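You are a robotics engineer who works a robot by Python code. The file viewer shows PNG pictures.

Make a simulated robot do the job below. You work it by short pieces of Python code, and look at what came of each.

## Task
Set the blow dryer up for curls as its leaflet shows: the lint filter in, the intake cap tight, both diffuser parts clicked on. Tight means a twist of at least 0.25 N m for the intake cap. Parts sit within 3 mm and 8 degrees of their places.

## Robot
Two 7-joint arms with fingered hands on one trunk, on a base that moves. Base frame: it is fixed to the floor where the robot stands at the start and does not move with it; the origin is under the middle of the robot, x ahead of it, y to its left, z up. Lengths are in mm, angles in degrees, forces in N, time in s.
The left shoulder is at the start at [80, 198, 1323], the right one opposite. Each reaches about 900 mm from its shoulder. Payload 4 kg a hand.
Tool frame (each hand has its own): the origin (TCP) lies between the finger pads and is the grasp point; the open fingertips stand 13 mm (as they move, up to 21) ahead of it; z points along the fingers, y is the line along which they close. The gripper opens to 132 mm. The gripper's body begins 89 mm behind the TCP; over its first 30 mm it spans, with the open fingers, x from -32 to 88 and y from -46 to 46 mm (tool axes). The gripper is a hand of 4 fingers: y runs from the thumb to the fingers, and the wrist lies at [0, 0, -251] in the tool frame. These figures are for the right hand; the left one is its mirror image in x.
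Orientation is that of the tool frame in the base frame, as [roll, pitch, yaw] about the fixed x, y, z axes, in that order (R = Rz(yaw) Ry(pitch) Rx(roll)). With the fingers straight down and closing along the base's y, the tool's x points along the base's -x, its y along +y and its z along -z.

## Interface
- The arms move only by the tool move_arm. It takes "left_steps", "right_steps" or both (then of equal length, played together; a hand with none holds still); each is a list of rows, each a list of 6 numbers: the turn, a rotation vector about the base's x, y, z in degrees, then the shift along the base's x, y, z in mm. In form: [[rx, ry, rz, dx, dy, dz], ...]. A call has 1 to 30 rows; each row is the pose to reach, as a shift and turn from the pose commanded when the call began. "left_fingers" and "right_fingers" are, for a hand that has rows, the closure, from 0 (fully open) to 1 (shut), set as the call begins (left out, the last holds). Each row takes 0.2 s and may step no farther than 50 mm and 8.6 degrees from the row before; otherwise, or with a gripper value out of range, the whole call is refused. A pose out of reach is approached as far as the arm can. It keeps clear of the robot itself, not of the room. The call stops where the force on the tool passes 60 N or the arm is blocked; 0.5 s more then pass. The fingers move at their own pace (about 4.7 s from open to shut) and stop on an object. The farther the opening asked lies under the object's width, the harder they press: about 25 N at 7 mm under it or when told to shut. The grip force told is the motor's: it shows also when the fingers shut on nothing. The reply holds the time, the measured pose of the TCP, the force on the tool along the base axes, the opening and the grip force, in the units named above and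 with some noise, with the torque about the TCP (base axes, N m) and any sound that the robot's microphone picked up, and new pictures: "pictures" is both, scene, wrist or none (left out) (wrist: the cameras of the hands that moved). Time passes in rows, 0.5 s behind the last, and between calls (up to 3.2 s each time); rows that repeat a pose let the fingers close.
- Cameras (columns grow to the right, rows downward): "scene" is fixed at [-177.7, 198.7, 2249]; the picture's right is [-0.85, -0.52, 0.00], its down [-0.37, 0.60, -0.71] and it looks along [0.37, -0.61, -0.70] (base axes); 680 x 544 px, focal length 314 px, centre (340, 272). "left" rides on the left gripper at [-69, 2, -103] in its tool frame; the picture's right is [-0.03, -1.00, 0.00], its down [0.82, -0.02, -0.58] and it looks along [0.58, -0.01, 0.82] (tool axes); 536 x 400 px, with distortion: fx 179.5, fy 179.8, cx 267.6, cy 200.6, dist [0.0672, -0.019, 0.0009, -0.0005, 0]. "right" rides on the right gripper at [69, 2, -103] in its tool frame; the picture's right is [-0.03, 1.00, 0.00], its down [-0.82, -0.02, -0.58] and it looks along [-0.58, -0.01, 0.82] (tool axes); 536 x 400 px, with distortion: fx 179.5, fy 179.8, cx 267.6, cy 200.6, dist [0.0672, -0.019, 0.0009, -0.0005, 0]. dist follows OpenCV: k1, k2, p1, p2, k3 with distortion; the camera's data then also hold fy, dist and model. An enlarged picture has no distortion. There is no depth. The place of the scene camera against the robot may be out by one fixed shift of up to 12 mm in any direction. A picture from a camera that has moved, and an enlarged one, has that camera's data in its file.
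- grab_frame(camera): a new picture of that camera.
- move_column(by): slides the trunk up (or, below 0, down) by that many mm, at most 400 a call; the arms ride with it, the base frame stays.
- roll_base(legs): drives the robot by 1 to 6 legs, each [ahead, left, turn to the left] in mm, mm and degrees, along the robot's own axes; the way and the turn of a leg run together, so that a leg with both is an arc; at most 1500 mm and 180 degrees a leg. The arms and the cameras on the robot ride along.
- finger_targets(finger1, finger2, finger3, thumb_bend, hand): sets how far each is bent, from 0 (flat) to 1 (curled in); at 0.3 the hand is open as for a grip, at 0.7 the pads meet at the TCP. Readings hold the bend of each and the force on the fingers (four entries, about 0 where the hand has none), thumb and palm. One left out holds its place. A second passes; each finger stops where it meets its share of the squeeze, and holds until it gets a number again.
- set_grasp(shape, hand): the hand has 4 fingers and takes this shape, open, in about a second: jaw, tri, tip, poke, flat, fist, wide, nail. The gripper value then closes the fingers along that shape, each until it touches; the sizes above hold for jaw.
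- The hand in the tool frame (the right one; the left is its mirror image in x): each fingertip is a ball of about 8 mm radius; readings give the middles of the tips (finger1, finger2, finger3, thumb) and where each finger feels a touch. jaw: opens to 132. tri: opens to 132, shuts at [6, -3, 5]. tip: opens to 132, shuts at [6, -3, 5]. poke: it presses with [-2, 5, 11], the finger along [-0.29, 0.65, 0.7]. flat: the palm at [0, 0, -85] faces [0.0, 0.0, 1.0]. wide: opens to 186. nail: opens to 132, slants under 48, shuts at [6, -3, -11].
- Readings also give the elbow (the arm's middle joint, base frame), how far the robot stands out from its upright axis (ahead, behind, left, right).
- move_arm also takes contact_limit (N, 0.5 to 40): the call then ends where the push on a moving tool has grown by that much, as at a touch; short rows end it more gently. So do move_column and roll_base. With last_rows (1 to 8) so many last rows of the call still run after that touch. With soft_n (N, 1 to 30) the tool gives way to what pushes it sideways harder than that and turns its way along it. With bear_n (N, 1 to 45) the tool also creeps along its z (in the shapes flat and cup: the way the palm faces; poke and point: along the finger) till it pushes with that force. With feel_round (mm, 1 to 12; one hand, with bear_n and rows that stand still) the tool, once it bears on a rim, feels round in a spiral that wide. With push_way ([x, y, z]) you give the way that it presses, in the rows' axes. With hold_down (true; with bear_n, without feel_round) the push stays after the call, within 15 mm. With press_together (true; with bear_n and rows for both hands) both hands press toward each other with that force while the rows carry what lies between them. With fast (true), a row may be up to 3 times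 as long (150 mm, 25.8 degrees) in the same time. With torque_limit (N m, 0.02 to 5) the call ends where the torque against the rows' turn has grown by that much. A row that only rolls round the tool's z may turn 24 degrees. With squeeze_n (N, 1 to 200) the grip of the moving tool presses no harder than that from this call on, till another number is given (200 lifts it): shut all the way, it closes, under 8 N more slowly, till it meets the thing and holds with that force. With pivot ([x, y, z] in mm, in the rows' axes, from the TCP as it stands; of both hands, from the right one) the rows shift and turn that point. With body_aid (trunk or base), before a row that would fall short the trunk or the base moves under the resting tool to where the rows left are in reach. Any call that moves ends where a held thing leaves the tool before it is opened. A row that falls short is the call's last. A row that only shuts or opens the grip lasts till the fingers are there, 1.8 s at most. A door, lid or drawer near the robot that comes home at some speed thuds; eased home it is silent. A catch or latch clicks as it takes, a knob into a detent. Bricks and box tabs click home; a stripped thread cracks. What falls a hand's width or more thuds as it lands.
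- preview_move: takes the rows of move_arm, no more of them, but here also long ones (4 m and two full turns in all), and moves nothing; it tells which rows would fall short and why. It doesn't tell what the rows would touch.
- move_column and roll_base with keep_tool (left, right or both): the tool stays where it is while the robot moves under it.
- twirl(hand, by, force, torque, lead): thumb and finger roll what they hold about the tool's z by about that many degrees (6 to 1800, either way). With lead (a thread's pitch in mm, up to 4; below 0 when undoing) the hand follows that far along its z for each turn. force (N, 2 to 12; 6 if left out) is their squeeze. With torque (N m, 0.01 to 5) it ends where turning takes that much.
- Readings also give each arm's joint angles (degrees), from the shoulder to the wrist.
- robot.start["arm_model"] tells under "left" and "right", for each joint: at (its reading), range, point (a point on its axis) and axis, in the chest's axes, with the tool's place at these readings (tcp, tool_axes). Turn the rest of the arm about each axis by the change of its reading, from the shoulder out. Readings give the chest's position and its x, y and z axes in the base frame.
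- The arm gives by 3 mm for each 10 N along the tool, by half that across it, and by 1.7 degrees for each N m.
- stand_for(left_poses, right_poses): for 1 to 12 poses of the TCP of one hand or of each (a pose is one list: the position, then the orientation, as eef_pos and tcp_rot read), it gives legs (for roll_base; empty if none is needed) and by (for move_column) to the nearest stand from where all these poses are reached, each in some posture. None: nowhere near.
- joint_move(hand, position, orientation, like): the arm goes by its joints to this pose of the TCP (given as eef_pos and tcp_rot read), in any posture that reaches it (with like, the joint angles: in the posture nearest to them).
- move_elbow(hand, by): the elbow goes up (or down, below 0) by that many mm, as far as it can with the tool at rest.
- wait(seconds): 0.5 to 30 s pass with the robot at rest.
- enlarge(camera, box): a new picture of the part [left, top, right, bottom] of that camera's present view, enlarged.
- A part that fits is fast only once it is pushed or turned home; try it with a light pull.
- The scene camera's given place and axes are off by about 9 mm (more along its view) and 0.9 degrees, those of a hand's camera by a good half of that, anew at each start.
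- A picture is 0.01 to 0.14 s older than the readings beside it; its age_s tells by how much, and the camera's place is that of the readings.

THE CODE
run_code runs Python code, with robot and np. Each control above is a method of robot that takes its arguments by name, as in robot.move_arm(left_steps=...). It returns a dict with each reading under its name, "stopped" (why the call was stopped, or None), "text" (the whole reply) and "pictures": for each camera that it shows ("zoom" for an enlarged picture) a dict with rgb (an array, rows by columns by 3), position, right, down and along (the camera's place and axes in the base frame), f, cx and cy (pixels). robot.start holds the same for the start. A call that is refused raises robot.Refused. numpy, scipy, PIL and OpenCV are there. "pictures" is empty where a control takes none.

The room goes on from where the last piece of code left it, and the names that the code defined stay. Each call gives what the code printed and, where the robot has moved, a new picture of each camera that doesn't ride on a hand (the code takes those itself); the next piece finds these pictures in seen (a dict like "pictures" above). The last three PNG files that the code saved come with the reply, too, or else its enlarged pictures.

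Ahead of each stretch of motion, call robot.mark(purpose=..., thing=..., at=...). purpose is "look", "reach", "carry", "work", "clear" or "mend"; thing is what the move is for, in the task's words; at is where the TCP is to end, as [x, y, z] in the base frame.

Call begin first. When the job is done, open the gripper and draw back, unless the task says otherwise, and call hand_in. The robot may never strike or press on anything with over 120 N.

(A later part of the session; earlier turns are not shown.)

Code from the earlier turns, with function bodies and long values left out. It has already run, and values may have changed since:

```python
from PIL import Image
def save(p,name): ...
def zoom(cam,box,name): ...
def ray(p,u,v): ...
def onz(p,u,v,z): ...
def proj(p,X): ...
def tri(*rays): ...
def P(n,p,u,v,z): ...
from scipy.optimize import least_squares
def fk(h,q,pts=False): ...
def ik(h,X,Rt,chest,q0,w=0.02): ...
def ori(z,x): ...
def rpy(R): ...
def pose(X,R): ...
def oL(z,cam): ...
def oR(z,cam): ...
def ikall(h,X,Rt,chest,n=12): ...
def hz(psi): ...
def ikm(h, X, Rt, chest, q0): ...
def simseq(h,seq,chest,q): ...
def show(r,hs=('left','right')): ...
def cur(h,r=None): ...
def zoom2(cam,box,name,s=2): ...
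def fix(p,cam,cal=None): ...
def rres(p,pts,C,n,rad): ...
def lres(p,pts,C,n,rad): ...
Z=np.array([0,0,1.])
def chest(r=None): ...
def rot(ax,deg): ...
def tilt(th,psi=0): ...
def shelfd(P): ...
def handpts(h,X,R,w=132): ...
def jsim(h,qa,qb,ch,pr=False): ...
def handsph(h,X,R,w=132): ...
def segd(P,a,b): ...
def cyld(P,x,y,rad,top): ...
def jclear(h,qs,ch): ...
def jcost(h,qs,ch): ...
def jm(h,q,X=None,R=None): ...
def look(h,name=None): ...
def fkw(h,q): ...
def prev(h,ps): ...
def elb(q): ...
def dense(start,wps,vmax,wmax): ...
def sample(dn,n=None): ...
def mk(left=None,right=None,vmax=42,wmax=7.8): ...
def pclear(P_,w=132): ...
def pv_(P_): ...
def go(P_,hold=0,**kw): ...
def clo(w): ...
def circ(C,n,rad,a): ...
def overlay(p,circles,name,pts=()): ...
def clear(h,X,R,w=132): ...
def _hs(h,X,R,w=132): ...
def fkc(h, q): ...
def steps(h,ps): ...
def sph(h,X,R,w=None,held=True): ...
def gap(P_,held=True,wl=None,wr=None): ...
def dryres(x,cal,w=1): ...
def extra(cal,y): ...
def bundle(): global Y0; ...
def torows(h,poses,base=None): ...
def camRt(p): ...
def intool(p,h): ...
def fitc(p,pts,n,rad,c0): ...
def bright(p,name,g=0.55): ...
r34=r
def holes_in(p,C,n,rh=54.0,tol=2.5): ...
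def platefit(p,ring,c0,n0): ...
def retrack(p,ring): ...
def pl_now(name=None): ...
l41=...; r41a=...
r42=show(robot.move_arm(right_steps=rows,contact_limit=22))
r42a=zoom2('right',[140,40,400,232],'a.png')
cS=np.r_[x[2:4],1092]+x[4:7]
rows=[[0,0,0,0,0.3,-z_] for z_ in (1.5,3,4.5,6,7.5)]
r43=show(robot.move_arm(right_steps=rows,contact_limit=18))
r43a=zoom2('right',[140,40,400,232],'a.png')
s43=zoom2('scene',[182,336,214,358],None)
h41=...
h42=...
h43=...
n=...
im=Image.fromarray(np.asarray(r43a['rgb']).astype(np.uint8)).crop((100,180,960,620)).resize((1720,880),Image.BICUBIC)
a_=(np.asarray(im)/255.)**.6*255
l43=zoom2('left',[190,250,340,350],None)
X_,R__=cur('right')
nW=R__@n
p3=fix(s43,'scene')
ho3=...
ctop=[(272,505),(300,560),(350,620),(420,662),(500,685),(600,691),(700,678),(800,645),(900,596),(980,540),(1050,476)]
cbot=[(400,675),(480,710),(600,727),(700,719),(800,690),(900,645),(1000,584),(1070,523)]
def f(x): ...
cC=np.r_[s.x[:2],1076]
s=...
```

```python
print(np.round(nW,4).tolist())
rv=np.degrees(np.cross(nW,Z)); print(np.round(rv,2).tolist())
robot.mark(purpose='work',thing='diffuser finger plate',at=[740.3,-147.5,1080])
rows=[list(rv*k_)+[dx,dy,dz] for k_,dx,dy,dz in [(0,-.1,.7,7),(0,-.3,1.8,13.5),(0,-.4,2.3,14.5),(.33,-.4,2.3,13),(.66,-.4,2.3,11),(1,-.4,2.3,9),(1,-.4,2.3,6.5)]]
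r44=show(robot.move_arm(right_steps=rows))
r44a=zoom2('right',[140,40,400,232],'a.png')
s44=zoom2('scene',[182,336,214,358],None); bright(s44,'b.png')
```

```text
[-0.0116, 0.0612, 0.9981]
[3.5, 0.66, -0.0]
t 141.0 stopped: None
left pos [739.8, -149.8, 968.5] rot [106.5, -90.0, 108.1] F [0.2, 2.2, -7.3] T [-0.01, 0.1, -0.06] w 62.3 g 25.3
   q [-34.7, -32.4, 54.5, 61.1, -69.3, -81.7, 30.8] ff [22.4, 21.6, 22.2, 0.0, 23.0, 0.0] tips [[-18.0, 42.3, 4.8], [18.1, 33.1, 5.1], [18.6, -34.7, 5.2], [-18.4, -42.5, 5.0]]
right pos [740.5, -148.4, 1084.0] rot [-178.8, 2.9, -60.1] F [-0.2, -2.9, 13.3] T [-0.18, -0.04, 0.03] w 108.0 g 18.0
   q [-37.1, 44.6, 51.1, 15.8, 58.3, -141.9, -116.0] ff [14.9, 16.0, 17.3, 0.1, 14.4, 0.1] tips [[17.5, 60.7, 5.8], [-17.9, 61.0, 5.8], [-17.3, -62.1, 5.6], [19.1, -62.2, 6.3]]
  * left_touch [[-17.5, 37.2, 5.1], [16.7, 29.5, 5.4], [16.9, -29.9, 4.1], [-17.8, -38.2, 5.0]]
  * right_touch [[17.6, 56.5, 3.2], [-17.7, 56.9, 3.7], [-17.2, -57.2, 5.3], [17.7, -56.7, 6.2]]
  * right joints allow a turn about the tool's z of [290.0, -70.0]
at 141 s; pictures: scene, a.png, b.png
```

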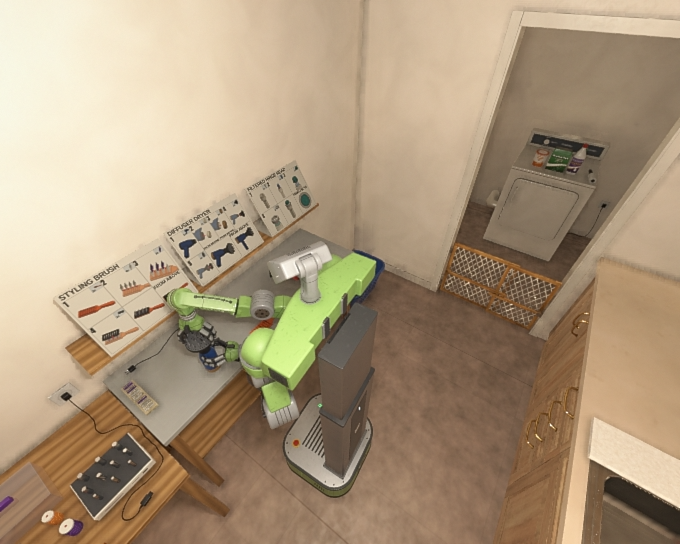

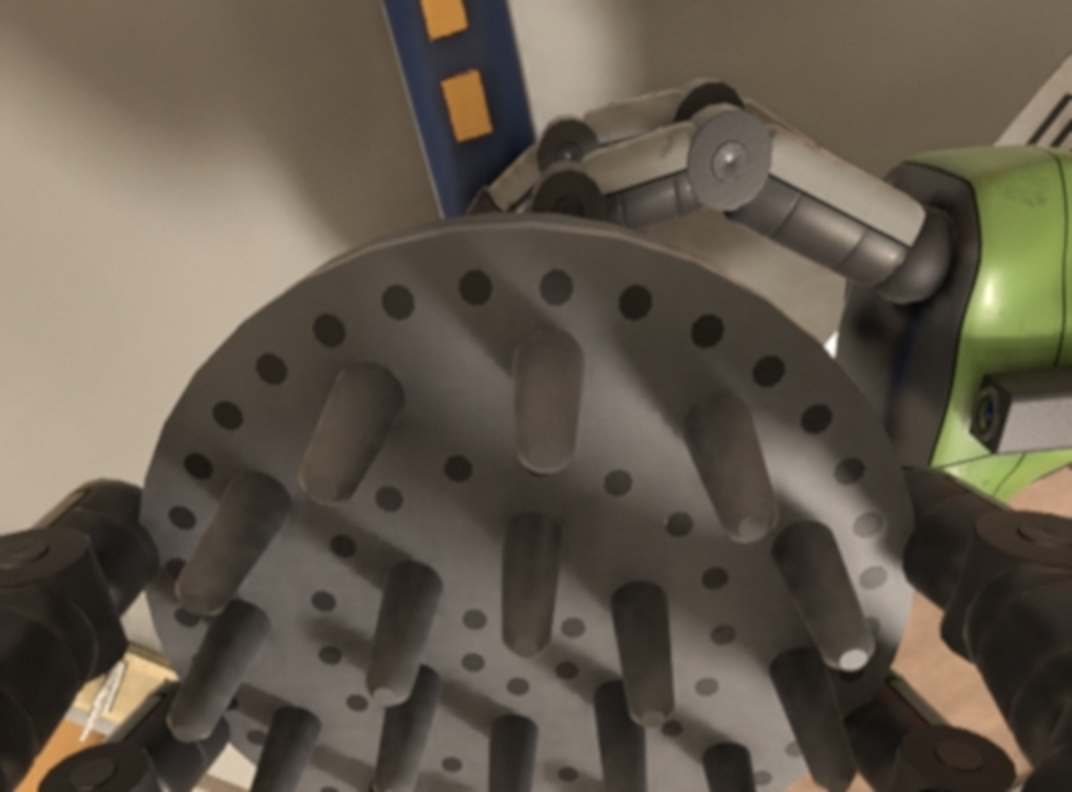

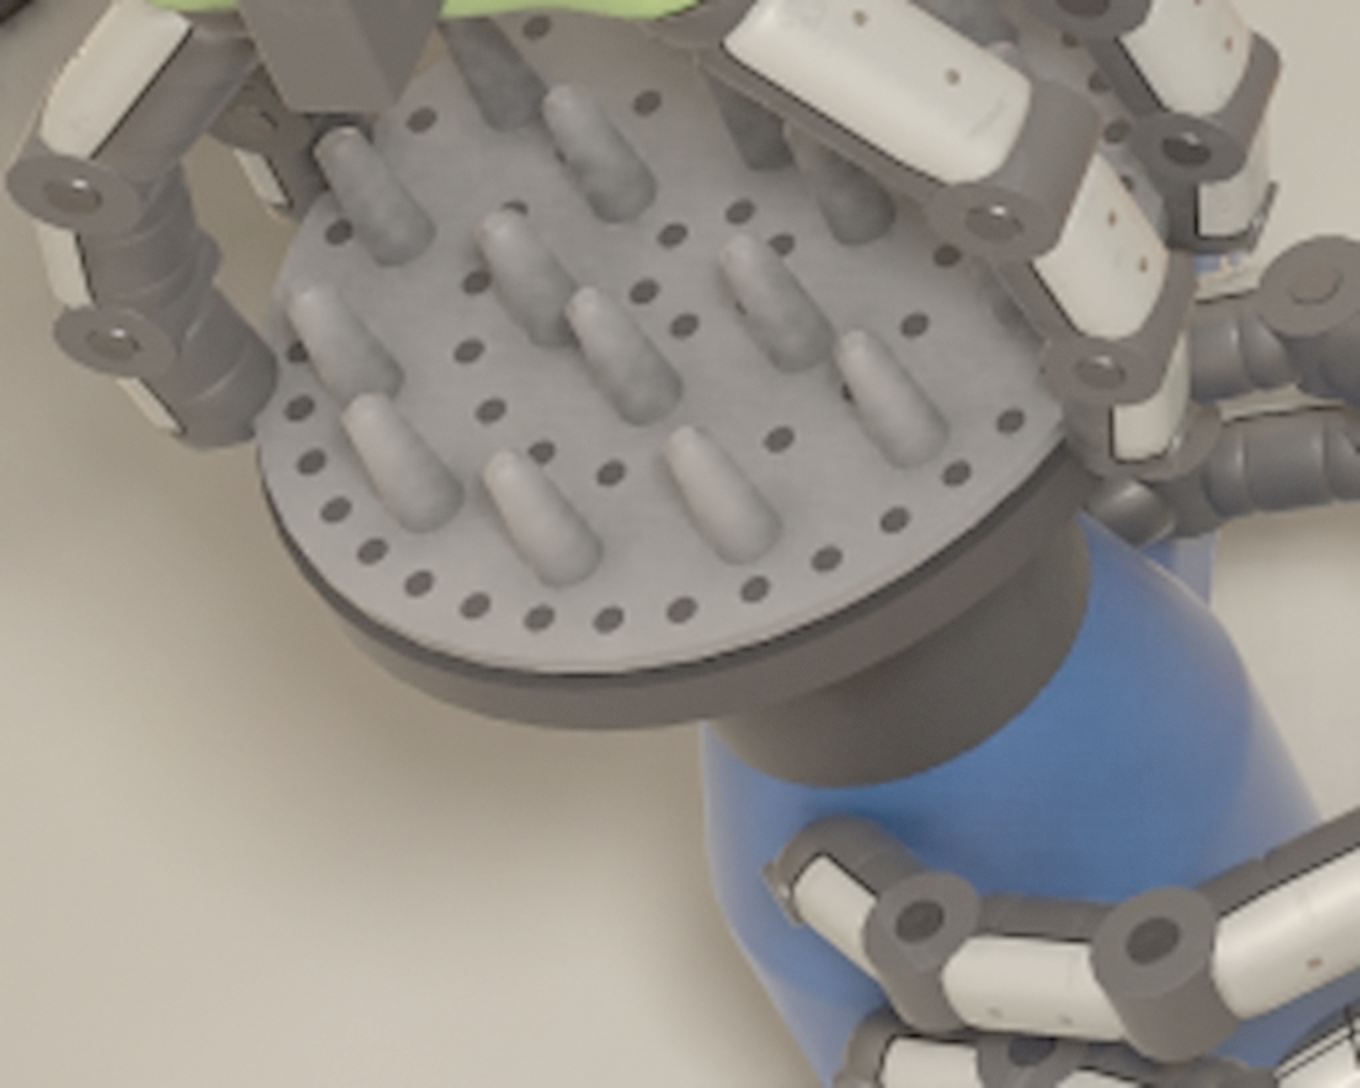

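```python
def dark(p,pts,R_=14):
    g=np.asarray(p['rgb']).astype(float).mean(2); out=[]
    for u,v in pts:
        for it in range(5):
            ui,vi=int(round(u)),int(round(v)); w=g[vi-R_:vi+R_+1,ui-R_:ui+R_+1]; yy,xx=np.mgrid[-R_:R_+1,-R_:R_+1]
            m=(w<(np.percentile(w,8)+np.percentile(w,85))/2)&(xx**2+yy**2<=R_**2); u,v=ui+xx[m].mean(),vi+yy[m].mean()
        out.append((u+.5,v+.5))
    return out
h44={0:(182,518),1:(198,466),2:(227,415),3:(271,369),4:(328,330),5:(398,302),6:(475,287),7:(556,287),8:(635,301),9:(707,331),10:(768,370),11:(816,418),12:(849,470),13:(869,524),-2:(186,618),16:(850,671)}
c,n,e=platefit(intool(r44a,'right'),h44,[0,0,3],-Z); nW=cur('right')[1]@n; print(np.round(c,2).tolist(),np.round(n,4).tolist(),round(e,2),np.round(nW,4).tolist())
p4_=fix(s44,'scene')
ho4=dark(s44,[(299,408),(311,461),(336,509),(372,550),(419,583),(475,605),(539,618),(609,620),(681,610),(754,589),(826,558),(894,520),(957,473),(1010,420),(339,232),(422,120)],20)
ctop=[(270,505),(298,562),(348,622),(418,664),(500,687),(600,692),(700,679),(800,645),(900,596),(980,540),(1050,476)]
cbot=[(398,677),(480,713),(600,730),(700,721),(800,692),(900,646),(1000,584),(1070,523)]
def f(x):
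    c=np.r_[x[:2],1076]; return np.r_[rres(p4_,ctop,c,Z,60),rres(p4_,cbot,c-[0,0,x[2]],Z,60)]
s=least_squares(f,[744,-146,8]); cC=np.r_[s.x[:2],1076]; print(cC)
for h_ in (4,5,6,7,8):
    s=least_squares(lambda c:rres(p4_,ho4,np.r_[c,cC[2]+h_],nW,54.1),[744,-146]); print(h_,np.round(s.x-cC[:2],2).tolist(),np.round(np.std(s.fun),2))
pr4=fix(r44a,'right'); X_,R__=cur('right'); cW=X_+R__@c
for h_ in (4,6,8): print('cone edge vs centred',h_,np.round(rres(pr4,[(400,232),(460,215),(520,211),(580,215),(640,229)],cW-[0,0,h_+9.5],Z,60),2))
l44=zoom2('left',[190,250,340,350],None); bright(l44,'b.png')
im=Image.fromarray(np.asarray(r44a['rgb']).astype(np.uint8)).crop((100,180,960,620)).resize((1720,880),Image.BICUBIC); a_=(np.asarray(im)/255.)**.6*255; Image.fromarray(a_.astype(np.uint8)).save('a.png')
```

```text
[1.14, -0.88, -0.28] [-0.0814, -0.0394, -0.9959] 0.05 [0.0007, 0.036, 0.9994]
[ 744.1 -145.5 1076. ]
4 [2.47, -2.39] 0.03
5 [1.7, -2.14] 0.04
6 [0.92, -1.89] 0.06
7 [0.14, -1.65] 0.07
8 [-0.64, -1.4] 0.08
cone edge vs centred 4 [-0.2 -0.1 -0.3 -0.4 -0.7]
cone edge vs centred 6 [-0.4 -0.3 -0.6 -0.7 -0.9]
cone edge vs centred 8 [-0.7 -0.6 -0.9 -1.  -1.2]
at 141 s; pictures: b.png, a.png
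```

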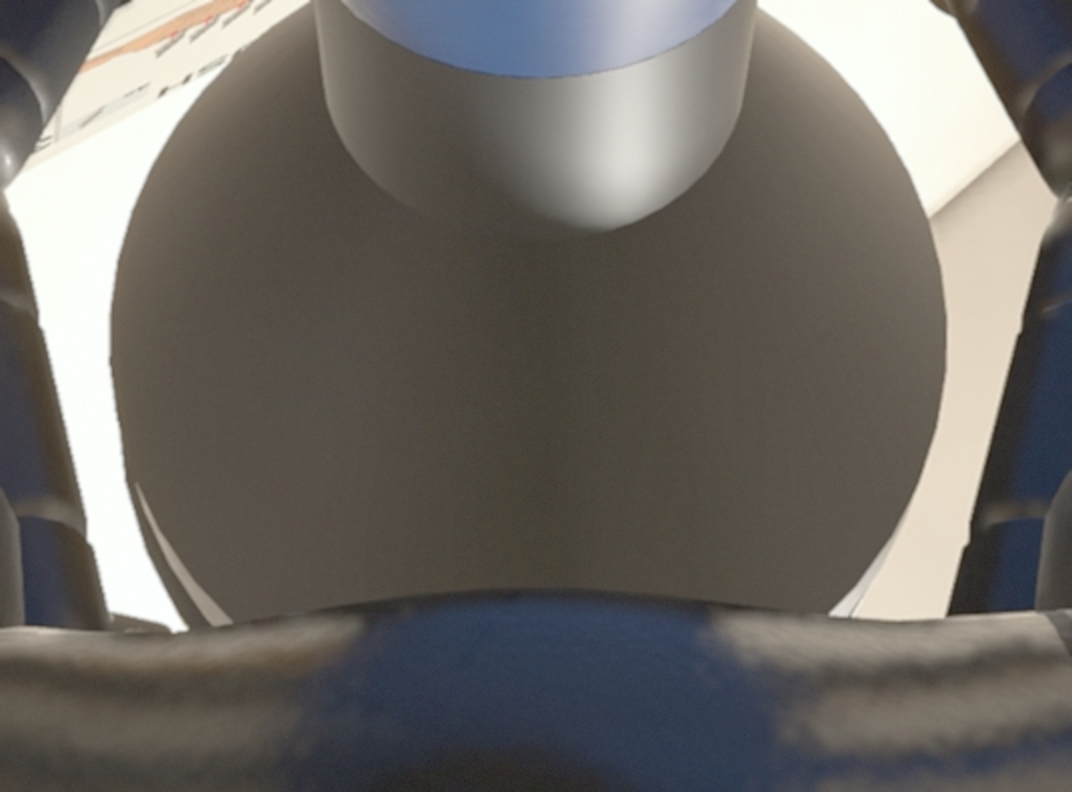

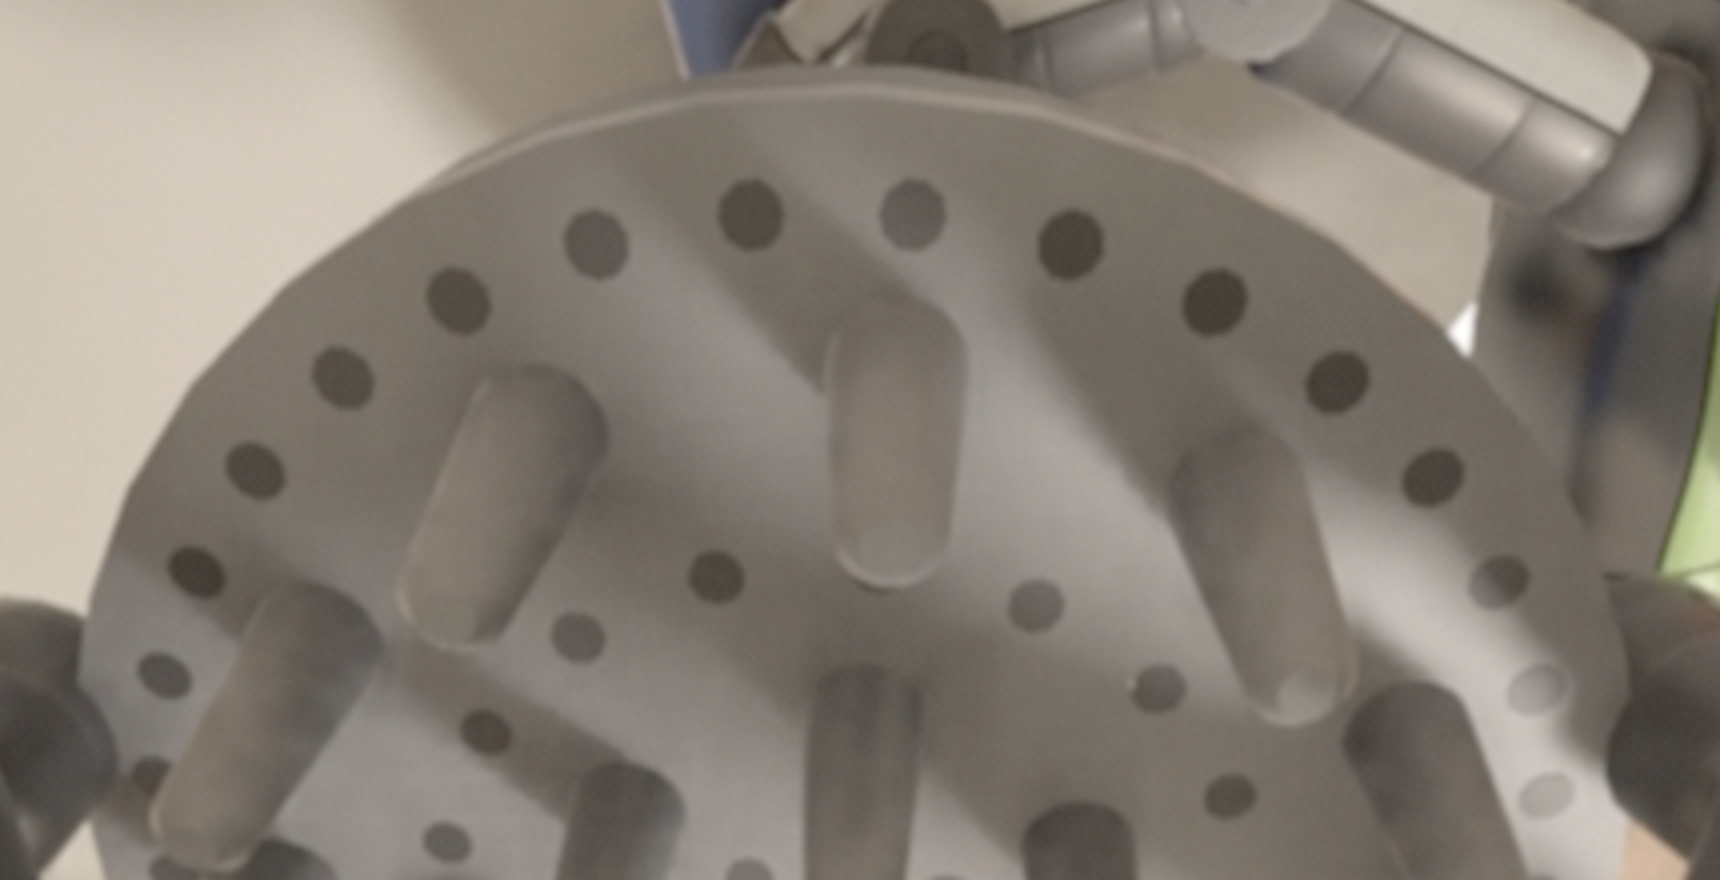

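```python
robot.mark(purpose='reach',thing='diffuser finger plate (to press it from above)',at=[741.5,-148.5,1105])
rows=[list(-rv*k_)+[dx,dy,dz] for k_,dx,dy,dz in [(0,.2,-1,6),(0,.5,-1.6,8.5),(0,.7,-1.8,9),(0.1,.9,-2,10),(.4,1.1,-2.3,15),(.8,1.1,-2.3,24),(1,1.1,-2.3,30)]]
r45=show(robot.move_arm(right_steps=rows,right_fingers=clo(124)))
r45a=zoom2('right',[140,60,400,252],'a.png')
s45=zoom2('scene',[182,331,216,358],None); bright(s45,'b.png')
```

```text
t 142.7 stopped: None
left pos [739.8, -149.2, 967.1] rot [96.5, -89.7, 118.1] F [0.5, -0.2, -6.1] T [0.04, 0.03, 0.02] w 62.3 g 25.1
   q [-34.8, -32.4, 54.5, 61.2, -69.3, -81.9, 30.9] ff [22.8, 22.1, 22.2, 0.0, 22.7, 0.0] tips [[-18.0, 42.3, 4.8], [17.7, 34.0, 5.6], [18.6, -34.7, 5.2], [-18.4, -42.5, 5.0]]
right pos [742.0, -152.0, 1106.2] rot [179.7, 0.1, -60.1] F [-0.1, -0.8, -0.8] T [0.0, -0.02, -0.03] w 125.2 g 0.0
   q [-38.0, 49.6, 50.7, 11.1, 58.1, -145.4, -113.3] ff [0.0, 0.0, 0.0, 0.0, 0.0, 0.0] tips [[17.7, 69.4, 5.7], [-17.8, 69.6, 4.5], [-17.9, -69.7, 5.9], [19.4, -69.9, 5.6]]
  * left_touch [[-17.3, 37.0, 5.2], [17.7, 28.6, 5.2], [17.3, -30.4, 5.5], [-18.2, -37.8, 4.8]]
  * right joints allow a turn about the tool's z of [290.0, -70.0]
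at 143 s; pictures: scene, a.png, b.png
```

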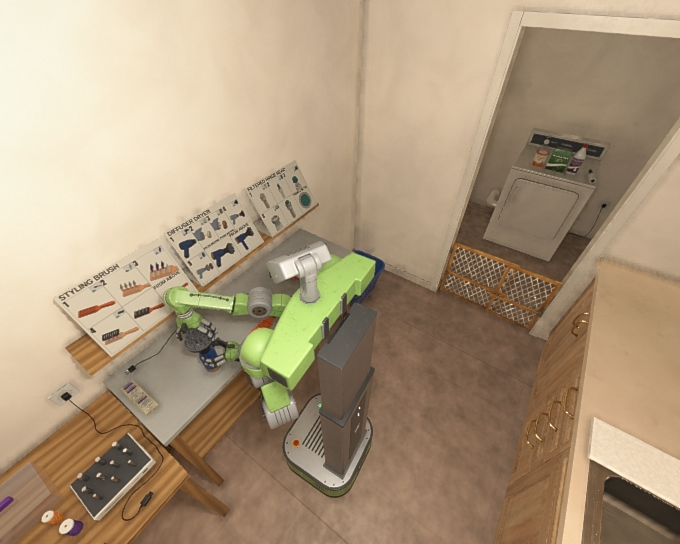

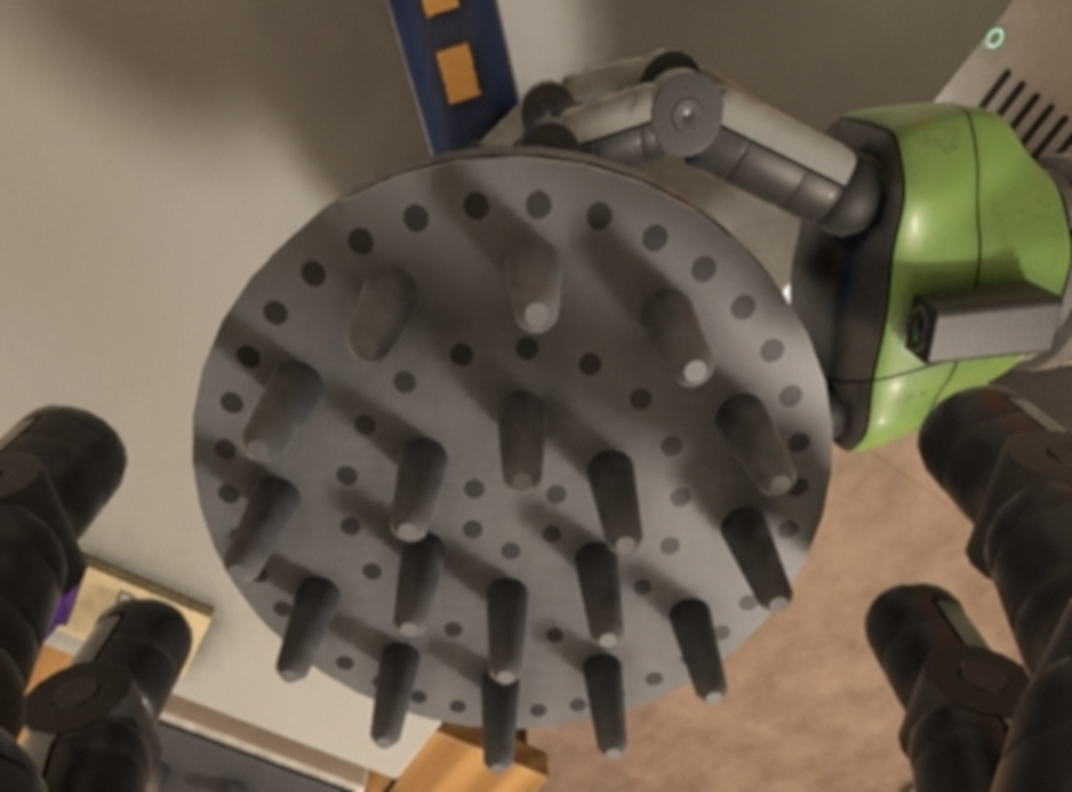

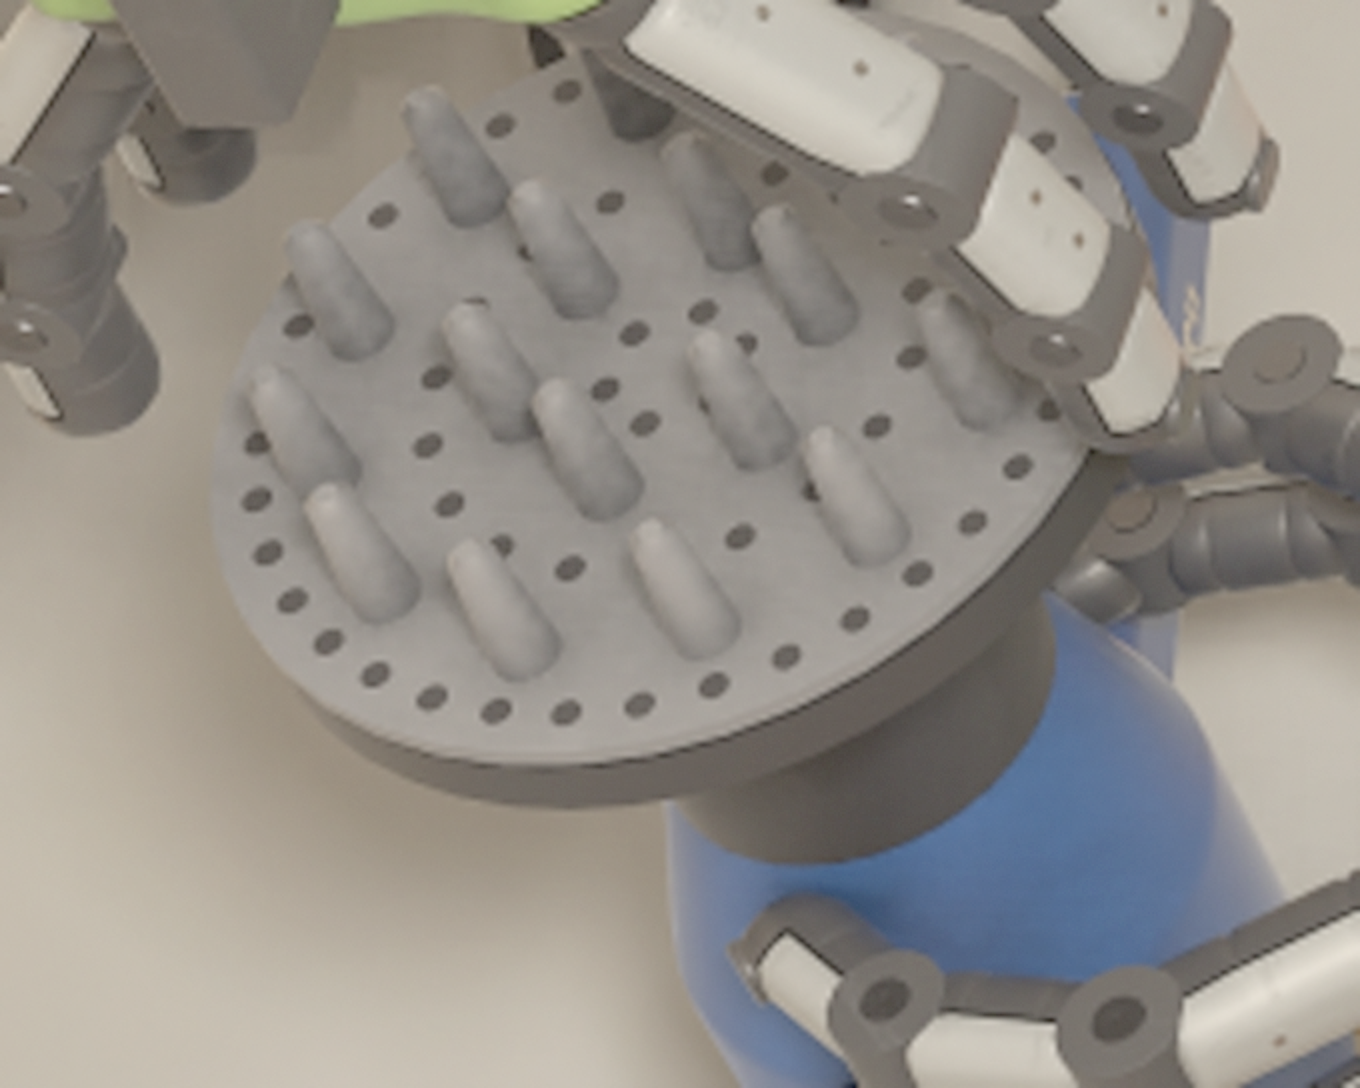

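```python
h45={-2:(229,493),-1:(225,449),0:(231,402),1:(248,356),2:(275,312),3:(313,273),4:(360,240),5:(416,217),6:(476,205),7:(538,204),8:(599,215),9:(655,237),10:(704,268),11:(743,307),12:(772,350),13:(790,396),14:(799,442),16:(789,529),20:(654,678),22:(578,704),23:(538,709),25:(458,706),28:(345,662)}
c,n,e=platefit(intool(r45a,'right'),h45,[0,0,20],-Z); X_,R__=cur('right'); nW=R__@n; print(np.round(c,2).tolist(),np.round(n,4).tolist(),round(e,2),'base n',np.round(nW,4).tolist(),'offs',np.round(R__@c,2).tolist())
pt=intool(r45a,'right')
for uv in [(537,316),(695,371),(779,482),(779,604),(713,695),(613,750),(499,765),(385,740),(292,675),(238,573),(256,448),(368,347)]:
    o,d=ray(pt,*uv); Y=o+d*((c+n*25-o)@n)/(d@n)-c-n*25; print(np.round(Y[:2],1).tolist(),round(np.hypot(*Y[:2]),1),round(np.degrees(np.arctan2(Y[1],Y[0])),1))
p5_=fix(s45,'scene')
ho5=dark(s45,[(257,498),(268,552),(292,600),(328,641),(375,674),(432,697),(496,710),(566,712),(639,705),(713,685),(786,656),(855,618),(917,573),(973,522),(1017,466),(299,325),(383,215),(499,125),(566,91),(1042,141)],20)
ctop=[(350,722),(430,755),(560,770),(660,760),(760,728),(860,680),(960,610),(1040,530)]
cbot=[(370,762),(450,792),(560,808),(660,800),(760,770),(860,727),(960,665),(1040,592)]
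def f(x):
    c=np.r_[x[:2],1076]; return np.r_[rres(p5_,ctop,c,Z,60),rres(p5_,cbot,c-[0,0,9.5],Z,60)]
s=least_squares(f,[744,-146]); cC=np.r_[s.x[:2],1076]; print(cC,np.round(s.fun,1))
for h_ in (2,3,4,5,6,7,8):
    s=least_squares(lambda c:rres(p5_,ho5,np.r_[c,cC[2]+h_],nW,54.1),[744,-146]); print(h_,np.round(s.x-cC[:2],2).tolist(),np.round(np.std(s.fun),2))
```

```text
[-3.55, -4.79, 24.15] [0.0024, 0.0231, -0.9997] 1.3 base n [-0.0134, -0.0125, 0.9998] offs [2.25, 5.44, -24.17]
[44.4, 6.5] 44.8 8.3
[36.1, 28.2] 45.8 38.0
[18.2, 42.9] 46.6 67.0
[-5.4, 46.8] 47.1 96.6
[-26.4, 38.0] 46.3 124.7
[-40.4, 20.0] 45.1 153.7
[-43.5, -2.6] 43.6 -176.6
[-35.1, -24.2] 42.6 -145.5
[-17.5, -38.4] 42.2 -114.5
[5.0, -42.5] 42.8 -83.3
[26.9, -34.6] 43.8 -52.1
[41.0, -16.3] 44.1 -21.6
[ 744.5 -145.5 1076. ] [-0.2 -0.1  0.1  0.4  0.1  0.  -0.   0.   0.2 -0.1  0.1  0.1 -0.4 -0.3
  0.   0.1]
2 [1.86, -0.49] 0.24
3 [1.08, -0.22] 0.24
4 [0.3, 0.04] 0.24
5 [-0.47, 0.3] 0.25
6 [-1.25, 0.56] 0.26
7 [-2.03, 0.82] 0.26
8 [-2.81, 1.08] 0.27
at 143 s; pictures: none, as the robot has not moved
```

```python
def fullfit(p,near,far,z0=20):
    pt=intool(p,'right'); c,n,e=platefit(pt,near,[0,0,z0],-Z)
    def an(uv):
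        o,d=ray(pt,*uv); Y=o+d*((c-o)@n)/(d@n)-c; return np.degrees(np.arctan2(Y[1],Y[0]))
    a0=an(near[7]); H_=dict(near)
    for uv in far: H_[7+int(round(((an(uv)-a0)%360)/10))]=uv
    return platefit(pt,H_,[0,0,z0],-Z),H_
(c,n,e),H45=fullfit(r45a,{k:v for k,v in h45.items() if k<=16},[v for k,v in h45.items() if k>16]); print(list(H45))
nW=R__@n; print(np.round(c,2).tolist(),np.round(n,4).tolist(),round(e,2),'base n',np.round(nW,4).tolist(),'offs',np.round(R__@c,2).tolist())
for uv in [(537,316),(695,371),(779,482),(779,604),(713,695),(613,750),(499,765),(385,740),(292,675),(238,573),(256,448),(368,347)]:
    o,d=ray(pt,*uv); Y=o+d*((c+n*25-o)@n)/(d@n)-c-n*25; print(np.round(Y[:2],1).tolist(),round(np.hypot(*Y[:2]),1),round(np.degrees(np.arctan2(Y[1],Y[0])),1))
for h_ in (2,3,4,5,6,7,8):
    s=least_squares(lambda c:rres(p5_,ho5,np.r_[c,cC[2]+h_],nW,54.1),[744,-146]); print(h_,np.round(s.x-cC[:2],2).tolist(),np.round(np.std(s.fun),2))
```

```text
[-2, -1, 0, 1, 2, 3, 4, 5, 6, 7, 8, 9, 10, 11, 12, 13, 14, 16, 21, 23, 24, 26, 29]
[-3.51, -2.63, 24.08] [-0.0007, 0.0042, -1.0] 0.04 base n [0.0014, -0.0004, 1.0] offs [0.4, 4.33, -24.09]
[44.5, 4.8] 44.8 6.1
[36.4, 26.4] 45.0 35.9
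[18.8, 40.8] 44.9 65.3
[-4.6, 44.8] 45.0 95.9
[-25.6, 36.1] 44.3 125.3
[-40.0, 18.2] 43.9 155.5
[-43.6, -4.3] 43.8 -174.4
[-35.6, -26.0] 44.1 -143.9
[-18.1, -40.4] 44.3 -114.1
[4.6, -44.6] 44.8 -84.1
[26.7, -36.5] 45.2 -53.8
[41.0, -18.0] 44.8 -23.7
2 [1.84, -0.49] 0.09
3 [1.06, -0.23] 0.08
4 [0.29, 0.03] 0.06
5 [-0.49, 0.3] 0.04
6 [-1.27, 0.56] 0.03
7 [-2.05, 0.82] 0.03
8 [-2.83, 1.08] 0.04
at 143 s; pictures: none, as the robot has not moved
```

```python
robot.mark(purpose='reach',thing='diffuser finger plate (margin, to press it)',at=[742.4,-147.7,1100])
rows=[[0,0,-5.9*k_,.4*k_,4.2*k_,dz] for k_,dz in [(.2,0),(.45,-.3),(.7,-1),(.9,-2),(1,-3),(1,-4.5),(1,-6)]]
r46=show(robot.move_arm(right_steps=rows,right_fingers=clo(90)),('right',))
r46a=zoom2('right',[140,60,400,252],None); bright(r46a,'a.png',.7)
s46=zoom2('scene',[182,331,216,358],None); bright(s46,'b.png')
```

```text
t 144.6 stopped: None
right pos [741.4, -146.0, 1099.1] rot [179.7, -0.1, -65.7] F [-0.2, 0.2, 0.0] T [-0.02, -0.01, 0.01] w 90.1 g 0.0
   q [-38.5, 49.8, 49.8, 10.8, 56.2, -143.1, -109.1] ff [0.0, 0.0, 0.0, 0.0, 0.0, 0.0] tips [[17.9, 53.0, 5.1], [-17.9, 53.4, 5.0], [-18.2, -53.3, 5.6], [19.4, -53.4, 5.5]]
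  * left_touch [[-18.1, 36.8, 4.9], [17.6, 28.2, 5.4], [16.5, -30.1, 5.3], [-18.3, -38.2, 4.9]]
  * right joints allow a turn about the tool's z of [280.0, -80.0]
at 145 s; pictures: scene, a.png, b.png
```

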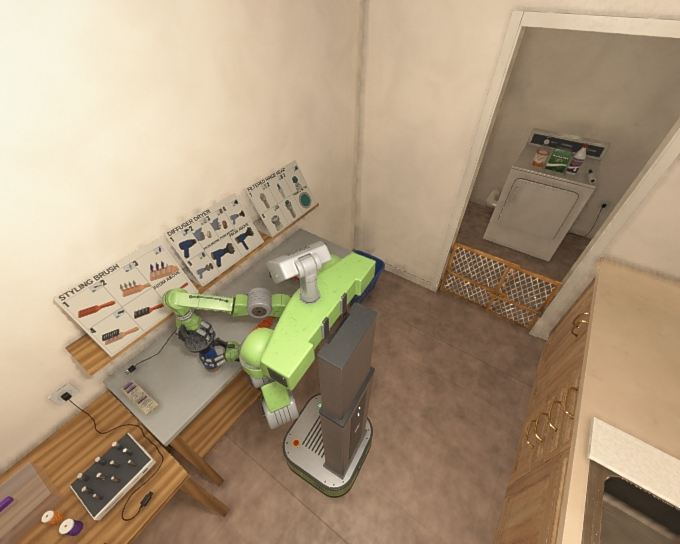

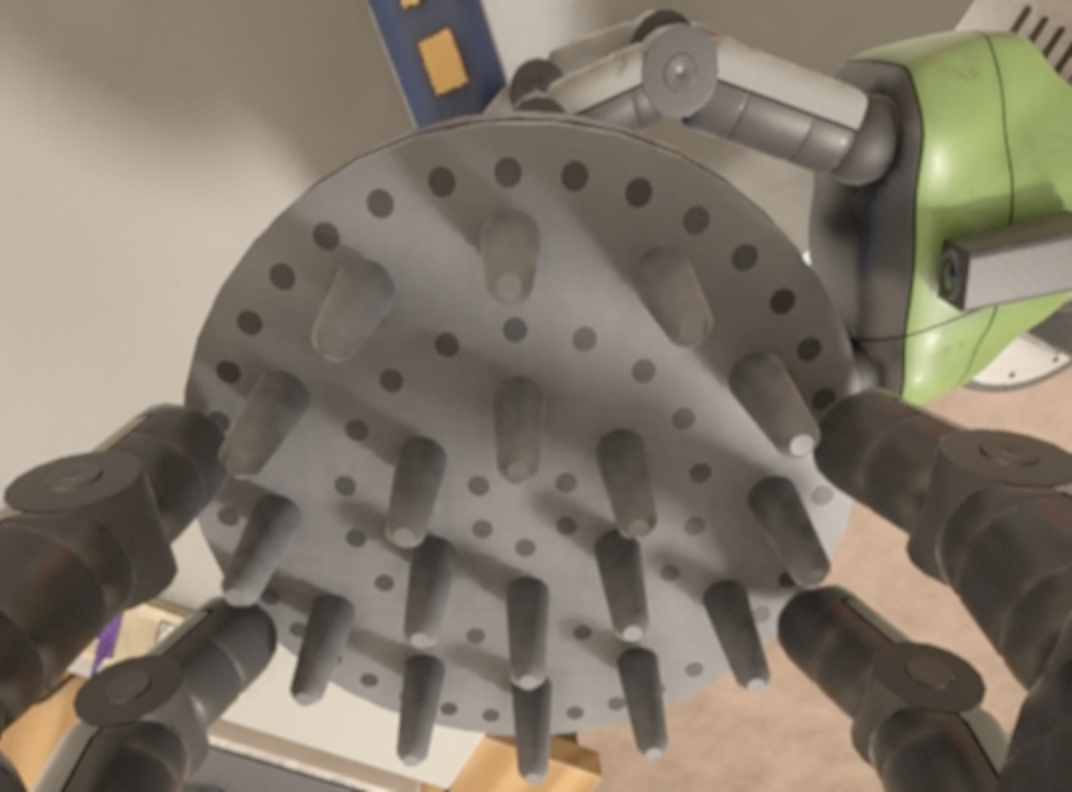

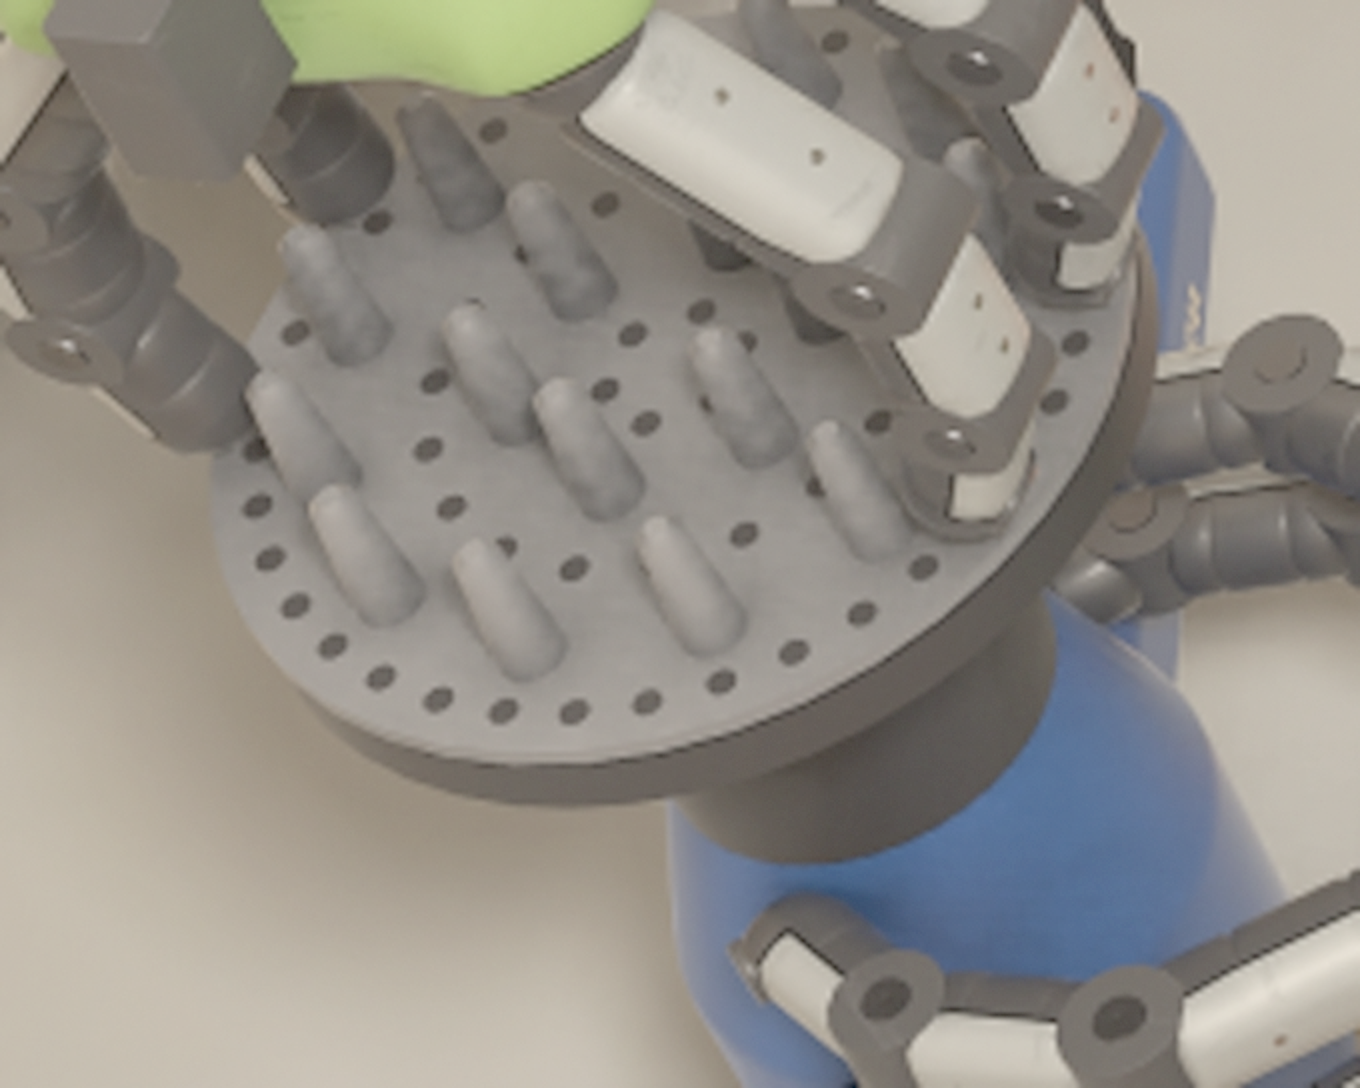

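```python
near={1:(228,371),2:(249,322),3:(282,276),4:(326,236),5:(380,203),6:(441,182),7:(508,172),8:(574,176),9:(638,192),10:(696,219),11:(744,257),12:(782,301),13:(809,349),14:(823,398)}
(c,n,e),H46=fullfit(r46a,near,[(821,495),(694,669),(575,712),(490,715),(449,709),(369,680),(229,516)])
X_,R__=cur('right'); off=R__@(c-[0.3,0,0]); print(np.round(c,2).tolist(),np.round(n,4).tolist(),round(e,2),off)
assert e<0.2 and np.hypot(*off[:2])<4
robot.mark(purpose='work',thing='diffuser finger plate',at=[741.5,-147.5,1092])
rows=[[0,0,0,off[0]*.8,off[1]*.8,-z_] for z_ in np.arange(2.5,26,2.5)]
r47=show(robot.move_arm(right_steps=rows,contact_limit=30))
r47a=zoom2('right',[140,60,400,252],None); bright(r47a,'a.png',.7)
s47=zoom2('scene',[182,331,216,358],None); bright(s47,'b.png')
```

```text
[1.46, -0.69, 17.59] [0.0042, 0.0026, -1.0] 0.05 [  1.   -0.8 -17.6]
t 147.3 stopped: stopped in row 10 (right hand): the force on the tool changed by as much as was asked; the commanded pose now lies on the row's line, as far along as the tool got
left pos [740.8, -148.1, 968.4] rot [78.6, -89.7, 136.1] F [0.3, -0.5, -3.2] T [0.02, 0.05, 0.03] w 62.3 g 24.8
   q [-34.6, -32.4, 54.5, 61.2, -69.4, -81.6, 30.9] ff [23.0, 22.5, 22.2, 0.0, 22.4, 0.0] tips [[-18.0, 42.3, 4.8], [17.7, 34.0, 5.6], [18.6, -34.7, 5.2], [-18.4, -42.5, 5.0]]
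right pos [743.2, -146.3, 1092.3] rot [179.7, 0.1, -65.6] F [-0.7, 1.2, 5.1] T [-0.1, 0.05, 0.02] w 90.5 g 0.1
   q [-38.3, 49.7, 48.7, 11.4, 55.5, -141.9, -110.2] ff [2.4, 0.5, 0.8, 0.1, 0.3, 0.0] tips [[17.9, 53.0, 5.1], [-17.6, 51.7, 4.8], [-18.7, -54.1, 5.9], [19.4, -53.4, 5.5]]
  * left_touch [[-18.3, 36.7, 4.3], [16.8, 28.7, 5.6], [16.9, -30.4, 5.5], [-18.3, -38.2, 5.3]]
  * right_touch [[20.4, 55.0, 13.7], [-16.9, 52.1, 12.7], [-17.9, -54.0, 13.8], None]
  * right joints allow a turn about the tool's z of [280.0, -80.0]
  * heard snap
  * stopped in row 10 (right hand) the force on the tool changed by as much as was asked; the commanded pose now lies on the row's line, as far along as the tool got
at 147 s; pictures: scene, a.png, b.png
```

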